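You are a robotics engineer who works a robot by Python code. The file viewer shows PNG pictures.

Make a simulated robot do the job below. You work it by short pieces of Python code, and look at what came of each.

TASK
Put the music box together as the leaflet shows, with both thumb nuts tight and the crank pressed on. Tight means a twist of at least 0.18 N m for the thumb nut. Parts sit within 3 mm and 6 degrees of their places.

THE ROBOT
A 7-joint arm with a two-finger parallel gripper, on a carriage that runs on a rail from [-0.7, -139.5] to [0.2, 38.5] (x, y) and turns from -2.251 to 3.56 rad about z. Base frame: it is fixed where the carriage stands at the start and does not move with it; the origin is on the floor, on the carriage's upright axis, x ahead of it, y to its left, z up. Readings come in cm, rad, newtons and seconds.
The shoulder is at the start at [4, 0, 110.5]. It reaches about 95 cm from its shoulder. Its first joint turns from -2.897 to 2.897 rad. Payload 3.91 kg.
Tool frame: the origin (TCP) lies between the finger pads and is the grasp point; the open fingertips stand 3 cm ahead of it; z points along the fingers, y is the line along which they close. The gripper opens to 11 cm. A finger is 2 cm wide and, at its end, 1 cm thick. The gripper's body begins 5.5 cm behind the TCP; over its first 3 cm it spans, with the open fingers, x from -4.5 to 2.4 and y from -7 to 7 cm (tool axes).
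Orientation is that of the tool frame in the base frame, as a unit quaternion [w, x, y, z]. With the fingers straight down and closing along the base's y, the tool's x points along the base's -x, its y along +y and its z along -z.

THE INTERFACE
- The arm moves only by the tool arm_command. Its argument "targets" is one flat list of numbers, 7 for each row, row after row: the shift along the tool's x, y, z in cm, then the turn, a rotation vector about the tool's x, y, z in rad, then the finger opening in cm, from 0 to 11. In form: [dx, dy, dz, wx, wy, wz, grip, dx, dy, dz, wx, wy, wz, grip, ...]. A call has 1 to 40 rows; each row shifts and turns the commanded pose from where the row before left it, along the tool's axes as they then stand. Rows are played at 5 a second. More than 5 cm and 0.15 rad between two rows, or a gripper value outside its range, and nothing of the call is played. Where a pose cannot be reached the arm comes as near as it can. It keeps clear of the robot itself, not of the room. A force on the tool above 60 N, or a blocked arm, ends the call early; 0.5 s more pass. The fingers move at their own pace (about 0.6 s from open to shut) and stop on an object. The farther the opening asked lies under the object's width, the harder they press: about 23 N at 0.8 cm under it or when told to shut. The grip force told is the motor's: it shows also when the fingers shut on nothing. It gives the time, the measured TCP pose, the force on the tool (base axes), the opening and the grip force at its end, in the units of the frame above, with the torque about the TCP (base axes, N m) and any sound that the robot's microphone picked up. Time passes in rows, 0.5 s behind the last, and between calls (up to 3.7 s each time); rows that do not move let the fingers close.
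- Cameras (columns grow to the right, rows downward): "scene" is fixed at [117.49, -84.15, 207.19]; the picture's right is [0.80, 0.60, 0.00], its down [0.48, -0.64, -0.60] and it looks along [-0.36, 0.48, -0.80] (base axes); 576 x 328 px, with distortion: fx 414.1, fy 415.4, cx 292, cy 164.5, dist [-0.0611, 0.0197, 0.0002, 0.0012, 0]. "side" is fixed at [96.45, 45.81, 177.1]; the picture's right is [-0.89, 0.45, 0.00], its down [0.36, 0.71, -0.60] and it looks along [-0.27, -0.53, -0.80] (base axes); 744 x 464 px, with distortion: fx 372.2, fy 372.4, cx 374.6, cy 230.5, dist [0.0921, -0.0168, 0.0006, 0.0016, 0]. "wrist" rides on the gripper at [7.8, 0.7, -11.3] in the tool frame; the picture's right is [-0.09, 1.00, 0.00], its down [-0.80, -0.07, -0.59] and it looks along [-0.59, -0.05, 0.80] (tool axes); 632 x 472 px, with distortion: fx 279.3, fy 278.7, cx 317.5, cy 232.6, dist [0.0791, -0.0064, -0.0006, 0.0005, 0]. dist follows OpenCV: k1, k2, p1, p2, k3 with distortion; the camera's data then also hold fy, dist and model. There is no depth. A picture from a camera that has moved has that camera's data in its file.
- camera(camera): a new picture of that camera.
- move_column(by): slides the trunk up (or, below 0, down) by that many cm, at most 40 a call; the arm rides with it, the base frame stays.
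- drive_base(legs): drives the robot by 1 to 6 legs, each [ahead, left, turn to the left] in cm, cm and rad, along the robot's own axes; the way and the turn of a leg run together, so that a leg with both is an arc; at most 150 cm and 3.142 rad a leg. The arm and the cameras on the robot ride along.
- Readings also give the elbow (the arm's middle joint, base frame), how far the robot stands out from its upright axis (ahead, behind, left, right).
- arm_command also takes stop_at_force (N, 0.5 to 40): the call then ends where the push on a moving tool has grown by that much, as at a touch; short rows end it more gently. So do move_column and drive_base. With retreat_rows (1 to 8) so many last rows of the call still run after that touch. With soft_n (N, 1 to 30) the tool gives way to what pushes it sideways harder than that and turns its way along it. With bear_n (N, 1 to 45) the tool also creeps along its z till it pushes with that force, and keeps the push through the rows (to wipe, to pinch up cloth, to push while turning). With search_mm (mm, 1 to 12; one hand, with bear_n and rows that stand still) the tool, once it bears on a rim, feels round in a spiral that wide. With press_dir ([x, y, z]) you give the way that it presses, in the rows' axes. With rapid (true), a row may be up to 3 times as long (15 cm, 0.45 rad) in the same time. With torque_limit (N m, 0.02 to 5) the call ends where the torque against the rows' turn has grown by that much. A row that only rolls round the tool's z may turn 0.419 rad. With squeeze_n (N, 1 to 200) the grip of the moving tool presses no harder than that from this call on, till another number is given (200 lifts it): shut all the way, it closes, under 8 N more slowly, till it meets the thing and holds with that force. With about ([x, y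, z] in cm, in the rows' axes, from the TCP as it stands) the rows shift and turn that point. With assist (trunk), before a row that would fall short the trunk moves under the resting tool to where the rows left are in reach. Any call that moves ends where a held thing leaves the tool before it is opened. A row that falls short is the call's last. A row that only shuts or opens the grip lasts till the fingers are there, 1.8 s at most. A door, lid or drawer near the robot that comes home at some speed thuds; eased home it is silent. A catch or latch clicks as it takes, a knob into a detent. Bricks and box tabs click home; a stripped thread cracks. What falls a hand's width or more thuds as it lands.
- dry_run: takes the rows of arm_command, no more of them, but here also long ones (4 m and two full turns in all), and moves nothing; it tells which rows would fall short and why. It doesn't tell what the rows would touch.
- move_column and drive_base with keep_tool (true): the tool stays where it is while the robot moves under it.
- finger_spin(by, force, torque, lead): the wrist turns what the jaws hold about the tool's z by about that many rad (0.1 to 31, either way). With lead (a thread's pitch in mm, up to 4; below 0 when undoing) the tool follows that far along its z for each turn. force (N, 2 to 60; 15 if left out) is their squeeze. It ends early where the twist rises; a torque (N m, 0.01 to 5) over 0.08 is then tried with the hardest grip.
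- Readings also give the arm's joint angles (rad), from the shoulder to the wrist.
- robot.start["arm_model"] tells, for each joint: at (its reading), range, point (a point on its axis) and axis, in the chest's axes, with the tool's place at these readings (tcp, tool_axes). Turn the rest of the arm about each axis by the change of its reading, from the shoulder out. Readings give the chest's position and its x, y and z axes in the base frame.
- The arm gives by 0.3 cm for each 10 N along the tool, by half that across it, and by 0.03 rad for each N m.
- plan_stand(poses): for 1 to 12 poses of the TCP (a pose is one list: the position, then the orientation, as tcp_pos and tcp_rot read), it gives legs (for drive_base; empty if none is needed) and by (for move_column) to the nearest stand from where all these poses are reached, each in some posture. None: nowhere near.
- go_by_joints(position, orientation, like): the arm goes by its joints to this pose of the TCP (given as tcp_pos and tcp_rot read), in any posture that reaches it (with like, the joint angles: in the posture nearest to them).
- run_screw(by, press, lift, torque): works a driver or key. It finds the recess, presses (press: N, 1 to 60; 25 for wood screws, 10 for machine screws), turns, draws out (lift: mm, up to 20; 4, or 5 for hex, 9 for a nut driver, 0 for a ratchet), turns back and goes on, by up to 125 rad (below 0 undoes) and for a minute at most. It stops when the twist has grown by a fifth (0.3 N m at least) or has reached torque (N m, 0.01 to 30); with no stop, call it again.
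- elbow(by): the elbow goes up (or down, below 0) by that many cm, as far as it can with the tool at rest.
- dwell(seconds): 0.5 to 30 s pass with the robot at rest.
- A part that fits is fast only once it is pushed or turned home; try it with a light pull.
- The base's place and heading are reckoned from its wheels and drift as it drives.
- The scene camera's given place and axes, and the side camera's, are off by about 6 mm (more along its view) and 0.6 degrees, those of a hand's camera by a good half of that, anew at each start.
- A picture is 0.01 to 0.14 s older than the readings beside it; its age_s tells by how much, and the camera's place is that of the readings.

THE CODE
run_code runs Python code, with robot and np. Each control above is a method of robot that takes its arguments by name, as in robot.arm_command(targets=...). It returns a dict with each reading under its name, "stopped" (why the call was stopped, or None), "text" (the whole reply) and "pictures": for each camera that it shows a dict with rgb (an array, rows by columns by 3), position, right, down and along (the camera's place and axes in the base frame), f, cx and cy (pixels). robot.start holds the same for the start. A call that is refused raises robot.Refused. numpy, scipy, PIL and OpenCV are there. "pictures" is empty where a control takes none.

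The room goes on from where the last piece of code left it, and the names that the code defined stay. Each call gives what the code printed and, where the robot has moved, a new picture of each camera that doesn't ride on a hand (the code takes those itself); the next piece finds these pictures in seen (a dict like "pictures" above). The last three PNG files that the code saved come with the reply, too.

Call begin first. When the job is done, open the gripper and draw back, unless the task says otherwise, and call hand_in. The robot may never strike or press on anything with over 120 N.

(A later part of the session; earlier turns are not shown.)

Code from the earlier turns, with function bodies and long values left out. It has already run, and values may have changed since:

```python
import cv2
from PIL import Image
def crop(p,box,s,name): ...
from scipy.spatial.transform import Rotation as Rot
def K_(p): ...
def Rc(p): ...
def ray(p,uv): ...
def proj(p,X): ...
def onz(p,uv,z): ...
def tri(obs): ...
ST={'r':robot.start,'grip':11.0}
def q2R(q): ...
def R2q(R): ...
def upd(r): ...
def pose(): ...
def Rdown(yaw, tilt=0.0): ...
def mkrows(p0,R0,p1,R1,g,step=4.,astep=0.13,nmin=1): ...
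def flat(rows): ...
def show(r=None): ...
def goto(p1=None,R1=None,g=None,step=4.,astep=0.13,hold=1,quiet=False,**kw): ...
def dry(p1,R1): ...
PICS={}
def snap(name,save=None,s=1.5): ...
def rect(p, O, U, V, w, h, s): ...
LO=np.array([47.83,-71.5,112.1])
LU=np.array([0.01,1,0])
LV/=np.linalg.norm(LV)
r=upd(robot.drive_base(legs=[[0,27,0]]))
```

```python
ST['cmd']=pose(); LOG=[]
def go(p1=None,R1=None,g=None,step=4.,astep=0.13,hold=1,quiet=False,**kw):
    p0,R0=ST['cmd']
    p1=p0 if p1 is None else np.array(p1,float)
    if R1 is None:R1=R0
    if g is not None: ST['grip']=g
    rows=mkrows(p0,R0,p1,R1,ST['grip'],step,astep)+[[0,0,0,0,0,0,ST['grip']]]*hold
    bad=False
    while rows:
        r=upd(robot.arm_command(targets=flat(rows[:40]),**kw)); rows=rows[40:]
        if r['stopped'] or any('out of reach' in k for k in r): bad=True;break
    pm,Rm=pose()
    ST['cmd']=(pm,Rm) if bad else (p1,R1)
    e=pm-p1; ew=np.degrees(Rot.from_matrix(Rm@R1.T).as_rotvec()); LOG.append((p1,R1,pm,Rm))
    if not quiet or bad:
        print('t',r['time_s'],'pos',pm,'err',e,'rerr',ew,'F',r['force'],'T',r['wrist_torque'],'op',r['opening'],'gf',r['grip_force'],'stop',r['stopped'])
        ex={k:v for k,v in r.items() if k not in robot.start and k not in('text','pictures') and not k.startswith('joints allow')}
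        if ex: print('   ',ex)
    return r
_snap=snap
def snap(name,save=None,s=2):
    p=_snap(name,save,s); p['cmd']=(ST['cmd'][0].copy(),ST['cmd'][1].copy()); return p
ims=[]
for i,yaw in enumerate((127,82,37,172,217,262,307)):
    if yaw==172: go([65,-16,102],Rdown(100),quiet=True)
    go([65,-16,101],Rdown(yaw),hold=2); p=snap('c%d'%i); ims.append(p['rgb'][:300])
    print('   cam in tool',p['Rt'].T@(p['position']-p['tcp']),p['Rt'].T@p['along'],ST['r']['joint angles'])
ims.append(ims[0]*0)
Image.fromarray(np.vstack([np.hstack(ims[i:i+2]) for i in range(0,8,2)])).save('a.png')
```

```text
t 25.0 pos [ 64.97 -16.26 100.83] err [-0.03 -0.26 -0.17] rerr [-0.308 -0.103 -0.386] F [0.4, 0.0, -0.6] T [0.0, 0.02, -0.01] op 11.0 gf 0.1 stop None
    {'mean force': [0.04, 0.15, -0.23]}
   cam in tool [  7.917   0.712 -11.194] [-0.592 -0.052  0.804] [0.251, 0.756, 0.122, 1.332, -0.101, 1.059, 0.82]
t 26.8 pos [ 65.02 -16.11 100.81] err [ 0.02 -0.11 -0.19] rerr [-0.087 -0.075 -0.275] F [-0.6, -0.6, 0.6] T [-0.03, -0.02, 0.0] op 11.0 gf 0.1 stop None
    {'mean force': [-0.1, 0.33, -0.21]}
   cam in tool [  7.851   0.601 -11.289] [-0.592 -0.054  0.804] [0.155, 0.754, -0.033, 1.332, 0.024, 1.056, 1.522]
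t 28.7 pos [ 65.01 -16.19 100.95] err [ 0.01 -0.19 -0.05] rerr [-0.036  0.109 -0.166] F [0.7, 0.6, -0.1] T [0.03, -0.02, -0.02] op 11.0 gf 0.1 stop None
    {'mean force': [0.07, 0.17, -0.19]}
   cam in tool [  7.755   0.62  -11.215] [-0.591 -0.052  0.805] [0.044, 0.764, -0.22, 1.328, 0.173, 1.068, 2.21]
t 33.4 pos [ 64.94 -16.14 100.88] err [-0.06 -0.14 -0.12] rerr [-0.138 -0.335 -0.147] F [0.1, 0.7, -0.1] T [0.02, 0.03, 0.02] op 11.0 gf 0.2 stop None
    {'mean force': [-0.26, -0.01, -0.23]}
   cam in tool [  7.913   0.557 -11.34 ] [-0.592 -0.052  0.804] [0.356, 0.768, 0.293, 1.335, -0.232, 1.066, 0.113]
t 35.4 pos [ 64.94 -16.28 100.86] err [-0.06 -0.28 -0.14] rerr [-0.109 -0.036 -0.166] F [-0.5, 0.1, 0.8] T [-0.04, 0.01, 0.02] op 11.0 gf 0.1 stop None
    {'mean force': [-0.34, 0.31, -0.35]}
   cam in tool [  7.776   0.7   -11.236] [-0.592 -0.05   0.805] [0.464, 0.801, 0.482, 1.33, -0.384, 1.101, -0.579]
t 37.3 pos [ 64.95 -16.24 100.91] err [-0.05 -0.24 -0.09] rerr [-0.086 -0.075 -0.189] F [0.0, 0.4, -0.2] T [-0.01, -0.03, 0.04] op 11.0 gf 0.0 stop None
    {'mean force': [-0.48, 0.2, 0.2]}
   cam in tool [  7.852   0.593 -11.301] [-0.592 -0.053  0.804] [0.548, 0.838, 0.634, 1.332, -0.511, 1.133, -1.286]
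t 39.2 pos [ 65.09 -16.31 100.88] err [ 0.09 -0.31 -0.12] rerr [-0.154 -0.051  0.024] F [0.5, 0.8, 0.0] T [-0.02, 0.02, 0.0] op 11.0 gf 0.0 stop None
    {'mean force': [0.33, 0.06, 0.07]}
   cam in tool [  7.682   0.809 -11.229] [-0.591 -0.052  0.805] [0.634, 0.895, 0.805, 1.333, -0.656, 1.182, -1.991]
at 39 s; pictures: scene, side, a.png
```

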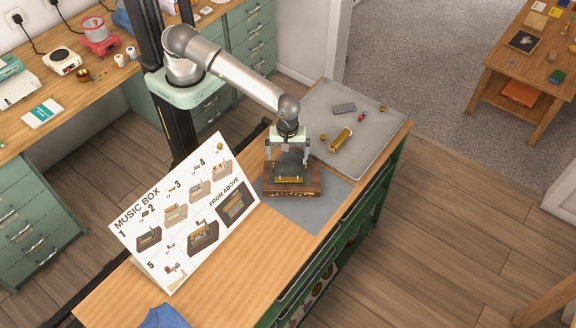

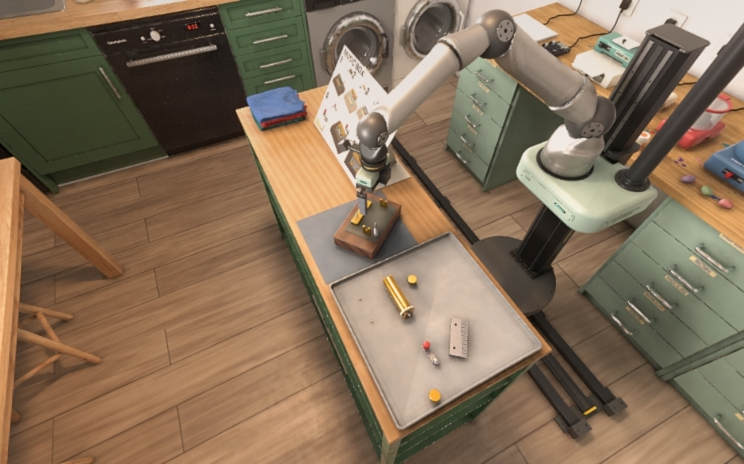

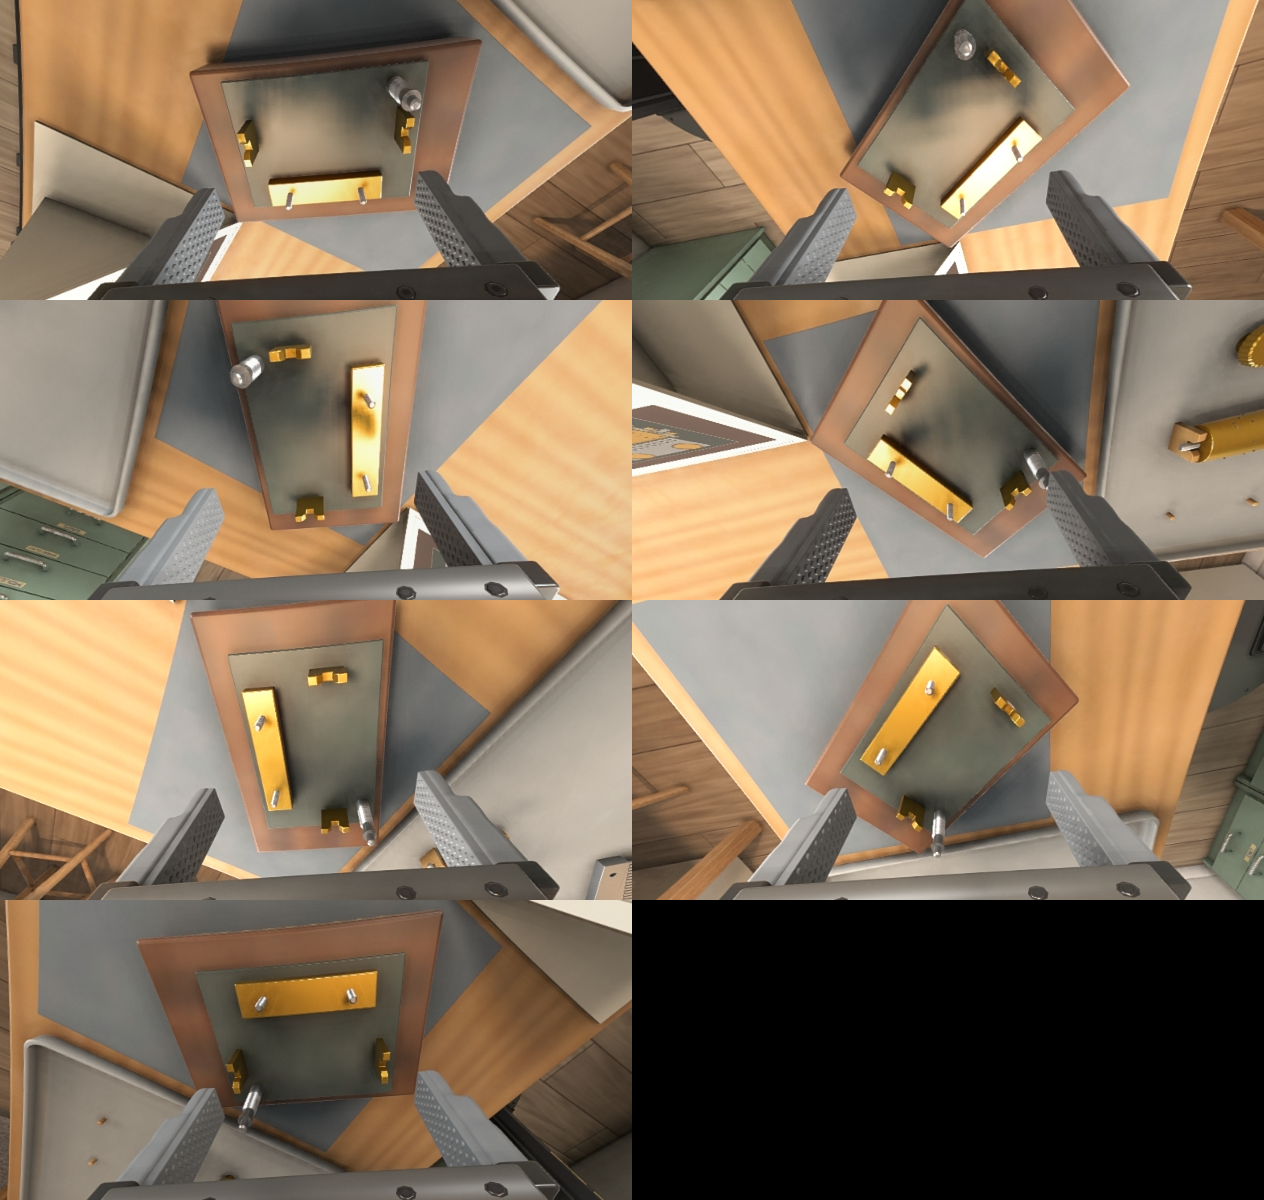

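```python
ns=['c%d'%i for i in range(7)]
Rm_=Rot.from_matrix([PICS[n]['Rt'].T@Rc(PICS[n]) for n in PICS]).mean().as_matrix()
tm_=np.mean([PICS[n]['Rt'].T@(PICS[n]['position']-PICS[n]['tcp']) for n in PICS],0)
print(Rm_,tm_)
for n in ns:
    p=PICS[n]; R=Rc(p)@Rm_.T; t=p['position']-R@tm_
    print(n,t-p['cmd'][0],np.degrees(Rot.from_matrix(R@p['cmd'][1].T).as_rotvec()), p['tcp']-p['cmd'][0])
def grid(p,box,s,name=None,step=10,marks=None):
    rgb=p['rgb'] if isinstance(p,dict) else p
    x0,y0,x1,y1=box
    im=np.array(Image.fromarray(rgb).crop(box).resize((int((x1-x0)*s),int((y1-y0)*s)),Image.BICUBIC))
    for x in range((x0//step+1)*step,x1,step):
        X=int((x-x0+.5)*s); cv2.line(im,(X,0),(X,8),(0,255,255),1)
        if x%(2*step)==0: cv2.putText(im,str(x),(X-14,22),0,0.45,(0,255,255),1)
    for y in range((y0//step+1)*step,y1,step):
        Y=int((y-y0+.5)*s); cv2.line(im,(0,Y),(8,Y),(0,255,255),1)
        if y%(2*step)==0: cv2.putText(im,str(y),(10,Y+5),0,0.45,(0,255,255),1)
    if marks is not None:
        for u,v in marks: cv2.circle(im,(int((u-x0+.5)*s*16-8),int((v-y0+.5)*s*16-8)),24,(255,0,255),-1,cv2.LINE_AA,4)
    if name: Image.fromarray(im).save(name)
    return im
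grid(PICS['c0'],(180,30,490,230),5,'a.png');grid(PICS['c2'],(200,0,440,240),5,'b.png');grid(PICS['c4'],(180,0,420,260),5,'c.png')
```

```text
[[-0.088 -0.801 -0.592]
 [ 0.996 -0.07  -0.052]
 [ 0.    -0.594  0.804]] [  7.814   0.678 -11.255]
c0 [-0.06  -0.161 -0.229] [-0.341 -0.091 -0.347] [-0.03 -0.26 -0.17]
c1 [-0.075 -0.062 -0.154] [-0.07   0.096 -0.201] [ 0.02 -0.11 -0.19]
c2 [-0.062 -0.181 -0.096] [ 0.     0.084 -0.098] [ 0.01 -0.19 -0.05]
c3 [-0.175 -0.246 -0.035] [-0.078 -0.352 -0.238] [-0.06 -0.14 -0.12]
c4 [-0.058 -0.219 -0.161] [-0.06   0.01  -0.082] [-0.06 -0.28 -0.14]
c5 [ 0.047 -0.28  -0.035] [-0.03  -0.112 -0.274] [-0.05 -0.24 -0.09]
c6 [-0.088 -0.283 -0.151] [-0.146 -0.098  0.046] [ 0.09 -0.31 -0.12]
at 39 s; pictures: a.png, b.png, c.png
```

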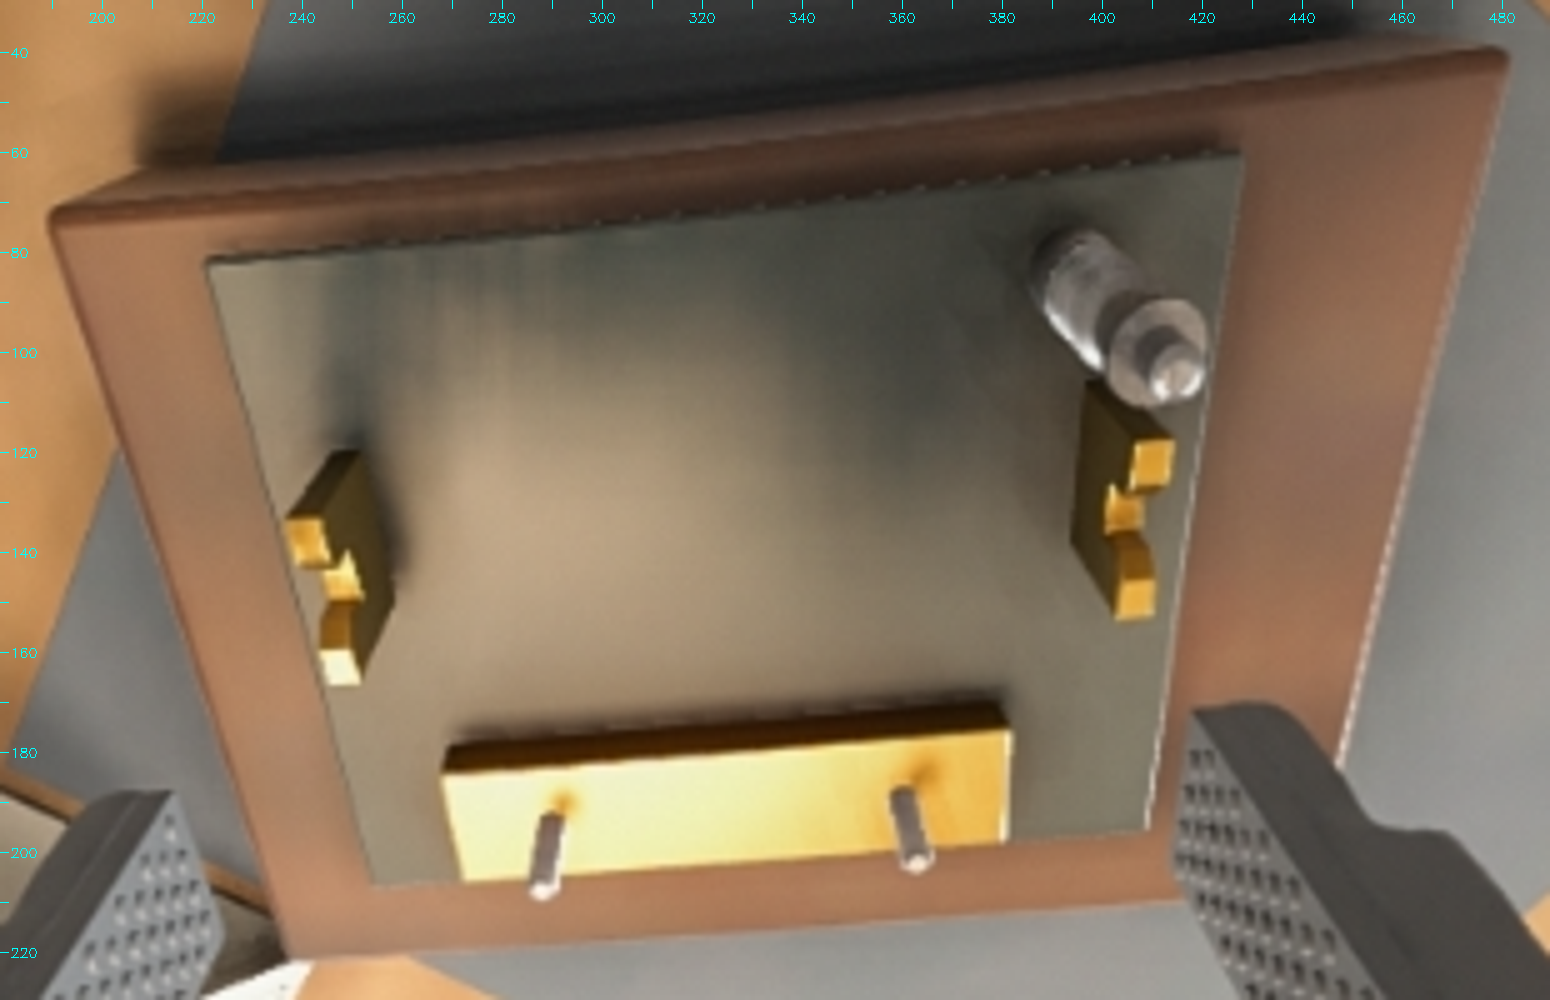

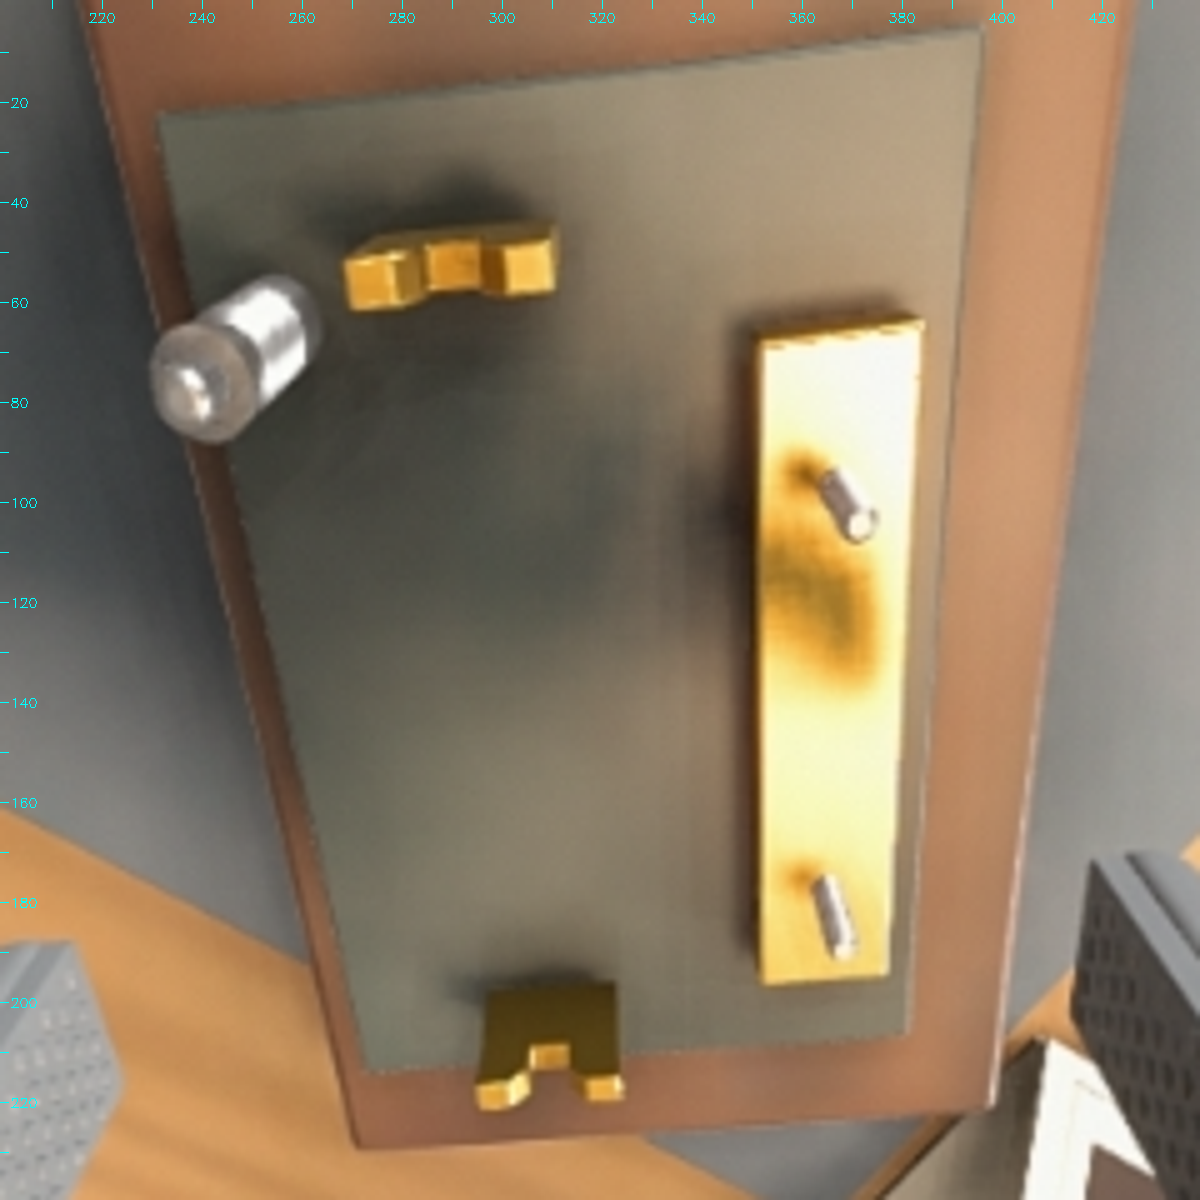

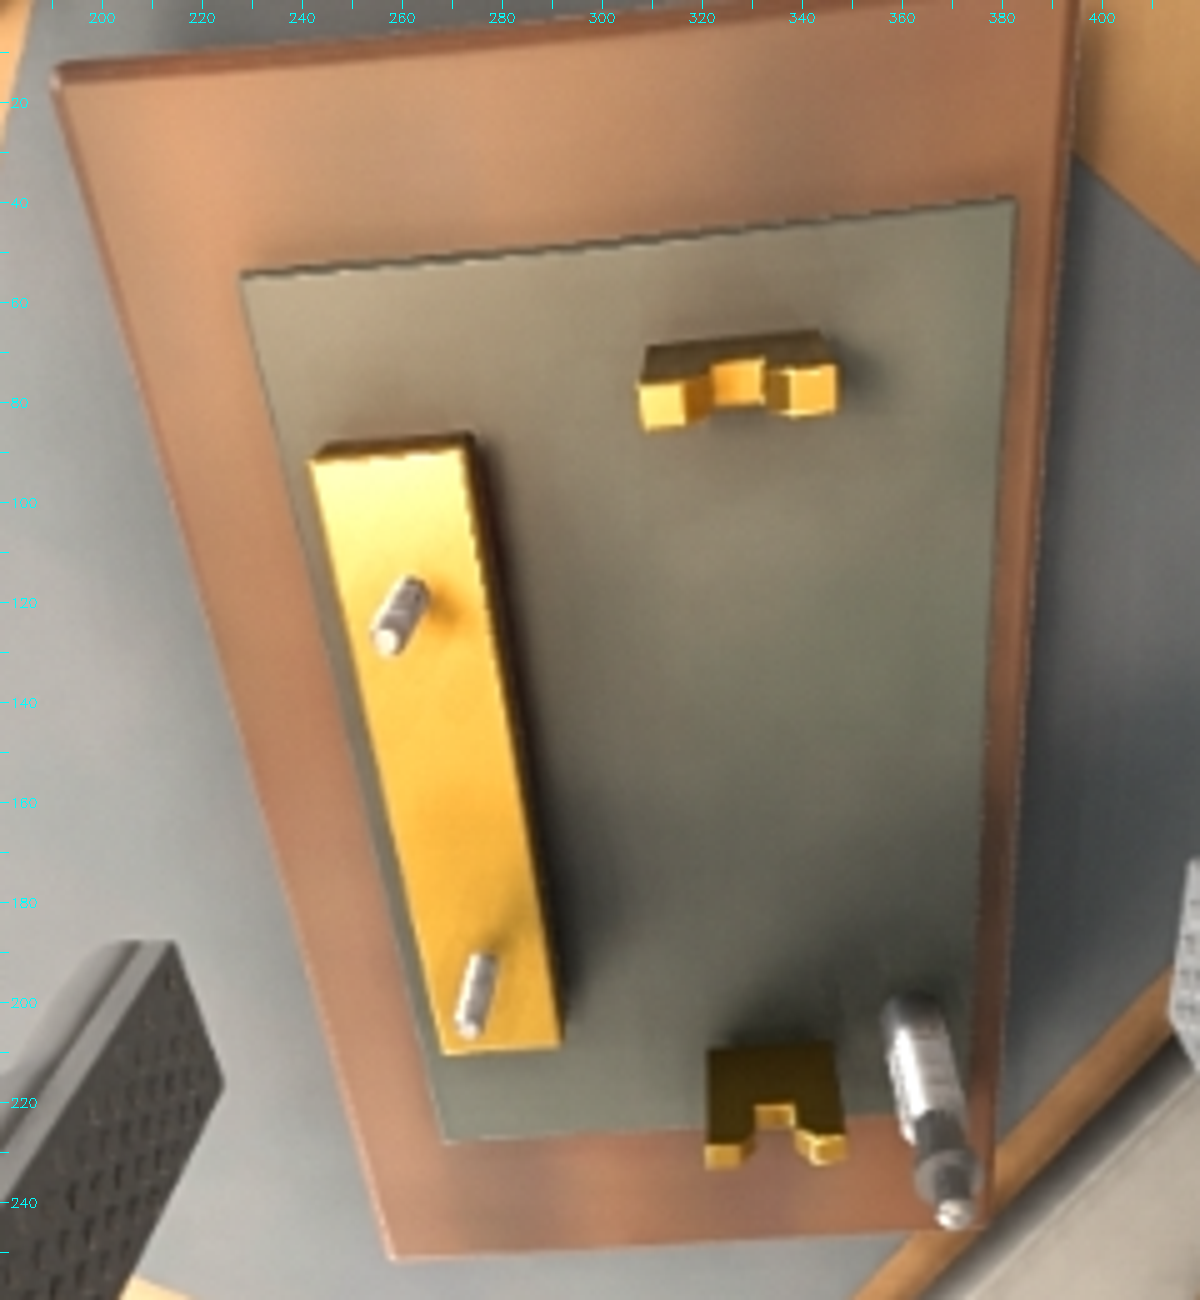

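```python
grid(PICS['c6'],(150,10,450,240),5,'a.png');grid(PICS['c5'],(190,0,450,270),5,'b.png');grid(PICS['c1'],(200,0,470,250),5,'c.png')
```

```text
at 39 s; pictures: a.png, b.png, c.png
```

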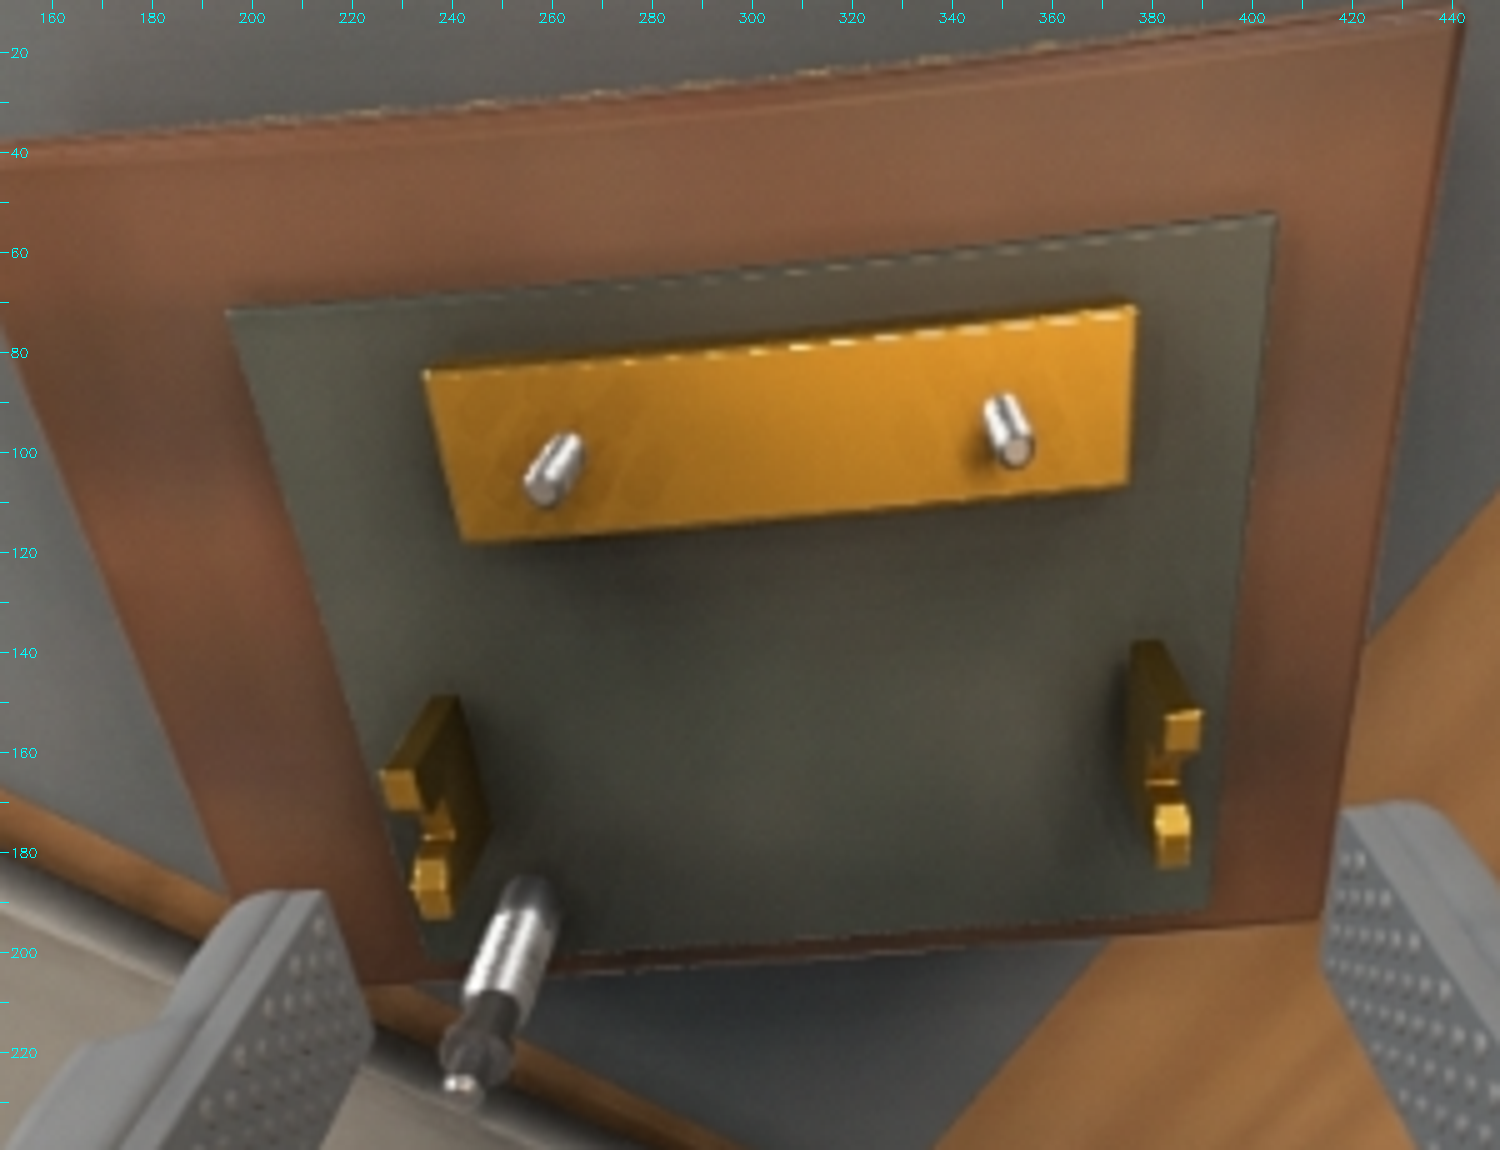

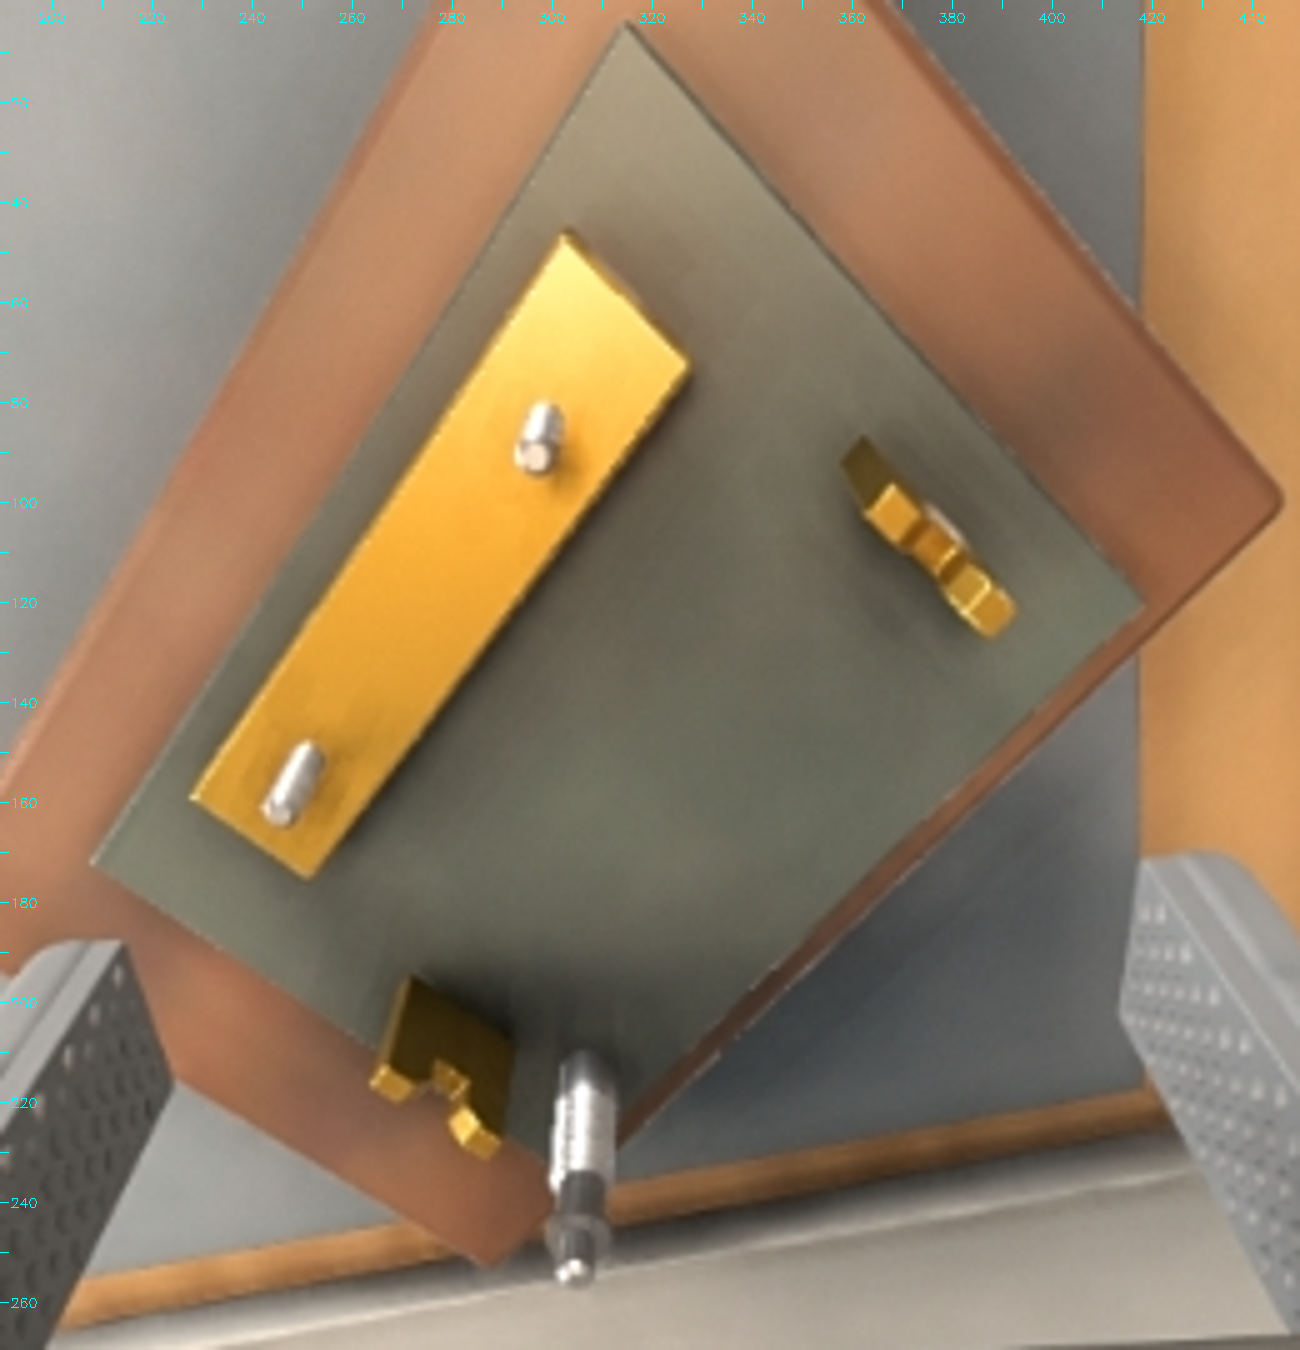

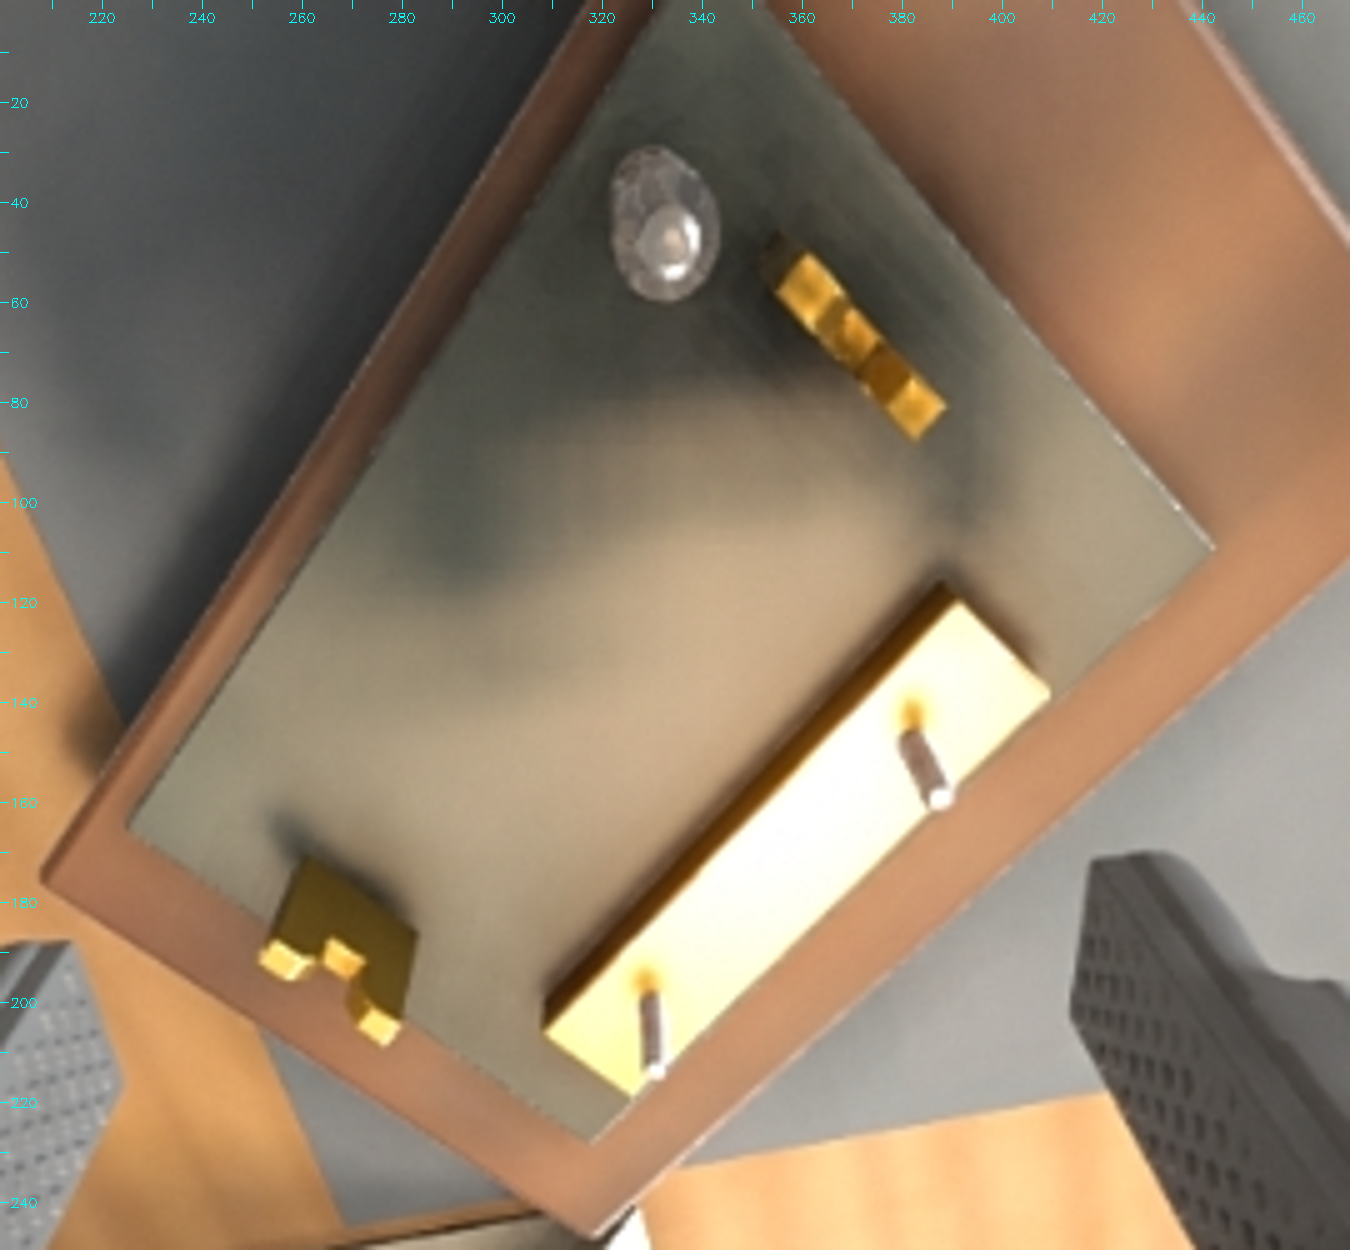

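```python
from scipy.optimize import least_squares
def px(box,s,d): return {k:((x/s)+box[0]-.5,(y/s)+box[1]-.5) for k,(x,y) in d.items()}
OBS={}
OBS['c0']=px((180,30),5,dict(P_LB=(207,261),P_RB=(1243,153),P_RF=(1148,829),P_LF=(372,885),B_LB=(442,773),B_RB=(1012,730),B_RF=(1006,842),B_LF=(463,882),S_L=(542,890),S_R=(917,862),W=(1180,373),RBo=(1173,439),RBi=(1132,441),RFo=(1153,616),RFi=(1116,619),LBo=(287,519),LBi=(324,516),LFo=(328,686),LFi=(361,684),FR=(1124,508),FL=(342,580)))
OBS['c2']=px((200,0),5,dict(P_RB=(157,115),P_RF=(983,28),P_LB=(368,1073),P_LF=(908,1033),B_RB=(759,340),B_RF=(923,320),B_LB=(763,984),B_LF=(888,974),S_R=(860,524),S_L=(844,950),W=(186,390),RBo=(345,260),RBi=(352,310),RFi=(555,290),LBo=(480,1109),LBi=(476,1087),LFo=(623,1098),LFi=(623,1076),FR=(453,264),FL=(549,1056)))
OBS['c4']=px((180,0),5,dict(P_LF=(241,275),P_LB=(1016,200),P_RF=(444,1143),B_LF=(308,461),B_LB=(467,448),B_RF=(444,1054),B_RB=(561,1046),S_L=(386,640),S_R=(468,1028),W=(954,1215),LFo=(638,383),LFi=(644,431),LBo=(838,365),LBi=(836,411),RFo=(707,1167),RFi=(705,1146),RBo=(845,1159),RBi=(845,1137),FL=(737,382),FR=(775,1115)))
OBS['c6']=px((150,10),5,dict(P_RF=(226,312),P_LF=(1277,213),P_LB=(1207,907),B_RF=(423,372),B_LF=(1138,307),B_LB=(1128,484),B_RB=(463,542),S_R=(542,489),S_L=(1016,452),W=(463,1092),RFo=(380,771),RFi=(414,769),RBo=(422,919),RBi=(452,917),LFo=(1202,710),LFi=(1167,712),LBo=(1188,865),LBi=(1158,867)))
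OBS['c5']=px((190,0),5,dict(P_LF=(626,23),P_LB=(1145,604),P_RF=(91,861),B_LF=(566,232),B_LB=(691,366),B_RF=(190,797),B_RB=(309,880),S_L=(537,458),S_R=(279,814),W=(574,1274),LFo=(893,483),LFi=(864,512),LBo=(1017,609),LBi=(990,638),RFo=(370,1083),RFi=(384,1065),RBo=(485,1160),RBi=(500,1141)))
OBS['c1']=px((200,0),5,dict(P_LB=(127,827),P_LF=(592,1143),P_RF=(1215,547),B_RB=(958,600),B_RF=(1052,692),B_LB=(544,1030),B_LF=(632,1096),S_R=(940,797),S_L=(656,1071),W=(673,243),RBo=(807,252),RBi=(776,287),RFo=(946,405),RFi=(916,440),LBo=(259,961),LBi=(274,941),LFo=(386,1046),LFi=(401,1026)))
OBS['b1']=px((0,0),2,dict(P_LB=(488,189),P_RB=(814,159),P_RF=(793,376),B_LB=(558,354),B_RB=(745,340),B_RF=(743,379),B_LF=(563,391),S_L=(591,391),S_R=(713,382),W=(789,227)))
# re-base commanded pose by mean offset
dp=np.mean([l[2]-l[0] for l in LOG],0); dR=Rot.from_matrix([l[3]@l[1].T for l in LOG]).mean().as_matrix(); print(dp,np.degrees(Rot.from_matrix(dR).as_rotvec()))
ST['cmd']=(ST['cmd'][0]+dp,dR@ST['cmd'][1])
for n in ns: PICS[n]['cmd']=(PICS[n]['cmd'][0]+dp,dR@PICS[n]['cmd'][1])
LOG.clear()
def toolpose(p,wc=1.):
    R2=Rc(p)@Rm_.T; u,_,vt=np.linalg.svd(R2);R2=u@vt; t2=p['position']-R2@tm_
    Ps=[p['tcp'],t2];Rs=[p['Rt'],R2];w=[1,1]
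    if 'cmd' in p and wc>0: Ps.append(p['cmd'][0]);Rs.append(p['cmd'][1]);w.append(wc)
    return np.average(Ps,0,w),Rot.from_matrix(Rs).mean(w).as_matrix()
def mkcam(p,t,R,tm=None,Rm=None):
    tm=MT[0] if tm is None else tm; Rm=MT[1] if Rm is None else Rm
    q=dict(p); C=R@Rm; q['position']=t+R@tm; q['right'],q['down'],q['along']=C.T; return q
names=sorted({k for o in OBS.values() for k in o}); views=list(OBS)
X0=np.array([tri([(PICS[v],OBS[v][k]) for v in views if k in OBS[v]])[0] for k in names])
TP={v:toolpose(PICS[v]) for v in views}
def unpack(x):
    tm=tm_+x[:3];Rm=Rot.from_rotvec(x[3:6]).as_matrix()@Rm_
    d=x[6:6+6*len(views)].reshape(-1,6);X=x[6+6*len(views):].reshape(-1,3);return tm,Rm,d,X
def res(x):
    tm,Rm,d,X=unpack(x);out=[x[:3]/0.35,x[3:6]/0.007]
    for i,v in enumerate(views):
        t,R=TP[v];c=mkcam(PICS[v],t+d[i,:3],Rot.from_rotvec(d[i,3:]).as_matrix()@R,tm,Rm)
        ks=list(OBS[v]);out.append(((proj(c,X[[names.index(k) for k in ks]])-np.array([OBS[v][k] for k in ks]))/0.35).ravel())
        out+= [d[i,:3]/0.05,d[i,3:]/0.002]
    return np.concatenate(out)
s=least_squares(res,np.r_[np.zeros(6+6*len(views)),X0.ravel()],loss='soft_l1')
tm,Rm,d,X=unpack(s.x);print(s.x[:3],np.degrees(s.x[3:6]),np.sqrt(np.mean(res(s.x)**2)));print(np.c_[d[:,:3],np.degrees(d[:,3:])])
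print('sd',np.sqrt(np.diag(np.linalg.inv(s.jac.T@s.jac)))[:6])
MT=[tm,Rm];PT=dict(zip(names,X))
u=(PT['P_RB']-PT['P_LB'])+(PT['P_RF']-PT['P_LF'])+PT['B_RB']-PT['B_LB']+PT['B_RF']-PT['B_LF'];BY=np.degrees(np.arctan2(u[1],u[0]));print('yaw',BY)
RB=Rot.from_euler('z',BY,degrees=True).as_matrix();BO=np.mean([PT[k] for k in('RBi','RFi','LBi','LFi','RBo','RFo','LBo','LFo')],0);BO[2]=0
for k in names: print(k,PT[k],RB.T@(PT[k]-BO))
```

```text
[-0.005 -0.211 -0.11 ] [-0.142 -0.104 -0.186]
[-0.026  0.158 -0.007] [ 0.169 -0.138 -0.006] 0.6585178437088791
[[ 0.001  0.003  0.036 -0.011 -0.027 -0.01 ]
 [ 0.029  0.028  0.006  0.066 -0.071 -0.066]
 [-0.015 -0.035 -0.004 -0.045 -0.019  0.174]
 [-0.003  0.027 -0.011  0.037  0.045  0.006]
 [-0.035  0.015 -0.035 -0.017  0.021  0.088]
 [ 0.012 -0.005 -0.001 -0.091  0.03  -0.078]
 [ 0.009 -0.043  0.009  0.034  0.008 -0.044]]
sd [0.122 0.066 0.35  0.002 0.002 0.007]
yaw 36.58508716669775
B_LB [ 63.081 -21.001  90.613] [-5.061 -3.729 90.613]
B_LF [ 64.337 -22.732  90.654] [-5.084 -5.868 90.654]
B_RB [ 70.749 -15.309  90.66 ] [ 4.489 -3.729 90.66 ]
B_RF [ 72.031 -17.015  90.639] [ 4.502 -5.862 90.639]
FL [ 60.361 -18.366  91.561] [-5.674  0.009 91.561]
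FR [ 69.467 -11.58   91.552] [ 5.682  0.03  91.552]
LBi [ 59.835 -17.279  92.694] [-5.448  1.195 92.694]
LBo [ 59.462 -17.551  92.684] [-5.911  1.199 92.684]
LFi [ 61.266 -19.195  92.681] [-5.442 -1.197 92.681]
LFo [ 60.878 -19.473  92.688] [-5.919 -1.189 92.688]
P_LB [ 57.    -16.173  89.438] [-7.065  3.773 89.438]
P_LF [ 63.151 -24.468  89.383] [-7.071 -6.554 89.383]
P_RB [68.539 -7.608 89.333] [ 7.305  3.772 89.333]
P_RF [ 74.682 -15.915  89.445] [ 7.286 -6.559 89.445]
RBi [ 68.575 -10.785  92.654] [ 5.44   1.2   92.654]
RBo [ 68.958 -10.519  92.697] [ 5.906  1.185 92.697]
RFi [ 70.007 -12.707  92.647] [ 5.444 -1.197 92.647]
RFo [ 70.398 -12.417  92.629] [ 5.931 -1.196 92.629]
S_L [ 65.117 -20.792  92.926] [-3.301 -4.774 92.926]
S_R [ 69.949 -17.236  92.87 ] [ 2.698 -4.799 92.87 ]
W [67.43  -9.836 95.364] [ 5.086  2.645 95.364]
at 39 s; pictures: none, as the robot has not moved
```

```python
def cal(p,wc=1.):
    if isinstance(p,str): p=PICS[p]
    return mkcam(p,*toolpose(p,wc))
def toolcam(p):
    if isinstance(p,str): p=PICS[p]
    return mkcam(p,np.zeros(3),np.eye(3))
tc=toolcam('c2')
print(proj(tc,[[1,-5.5,3],[-1,-5.5,3],[1,5.5,3],[-1,5.5,3]]))
for uv,y in (((214.3,188.1),-5.5),((224.3,216.1),-5.5),((418.1,171.5),5.5),((413.7,201.9),5.5)):
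    o,d=ray(tc,uv);print(o+d*(y-o[1])/d[1],o+d*(3-o[2])/d[2])
go([65,-5,104],Rdown(270),quiet=True)
go([68,9,100],Rdown(270),hold=2);snap('t0')
go([68,9,100],Rdown(180),hold=2);snap('t1')
go([68,9,100],Rdown(90),hold=2);snap('t2')
for n,f in zip(('t0','t1','t2'),'abc'): crop(PICS[n],(0,0,632,300),2.4,f+'.png')
```

```text
[[216.144 185.571]
 [226.461 215.45 ]
 [415.746 169.661]
 [411.297 201.877]]
[ 1.015 -5.5    2.669] [ 0.854 -5.651  3.   ]
[-0.842 -5.5    2.688] [-1.035 -5.642  3.   ]
[1.079 5.5   2.59 ] [0.88  5.638 3.   ]
[-0.763  5.5    2.593] [-1.014  5.637  3.   ]
t 42.2 pos [ 68.     8.99 100.06] err [ 0.   -0.01  0.06] rerr [-0.081 -0.081  0.162] F [0.4, 0.7, 0.5] T [0.02, 0.02, -0.01] op 11.0 gf 0.2 stop None
    {'mean force': [0.21, 0.09, 0.21]}
t 45.3 pos [ 68.04   9.02 100.05] err [0.04 0.02 0.05] rerr [-0.    -0.115 -0.115] F [-0.2, -0.8, -0.5] T [-0.01, 0.0, -0.01] op 11.0 gf 0.1 stop None
    {'mean force': [0.1, 0.18, 0.0]}
t 48.4 pos [ 68.05   8.98 100.01] err [ 0.05 -0.02  0.01] rerr [0.    0.    0.243] F [0.5, -0.3, 0.1] T [-0.01, -0.01, 0.04] op 11.0 gf 0.1 stop None
    {'mean force': [0.02, -0.87, -0.08]}
at 48 s; pictures: scene, side, a.png, b.png, c.png
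```

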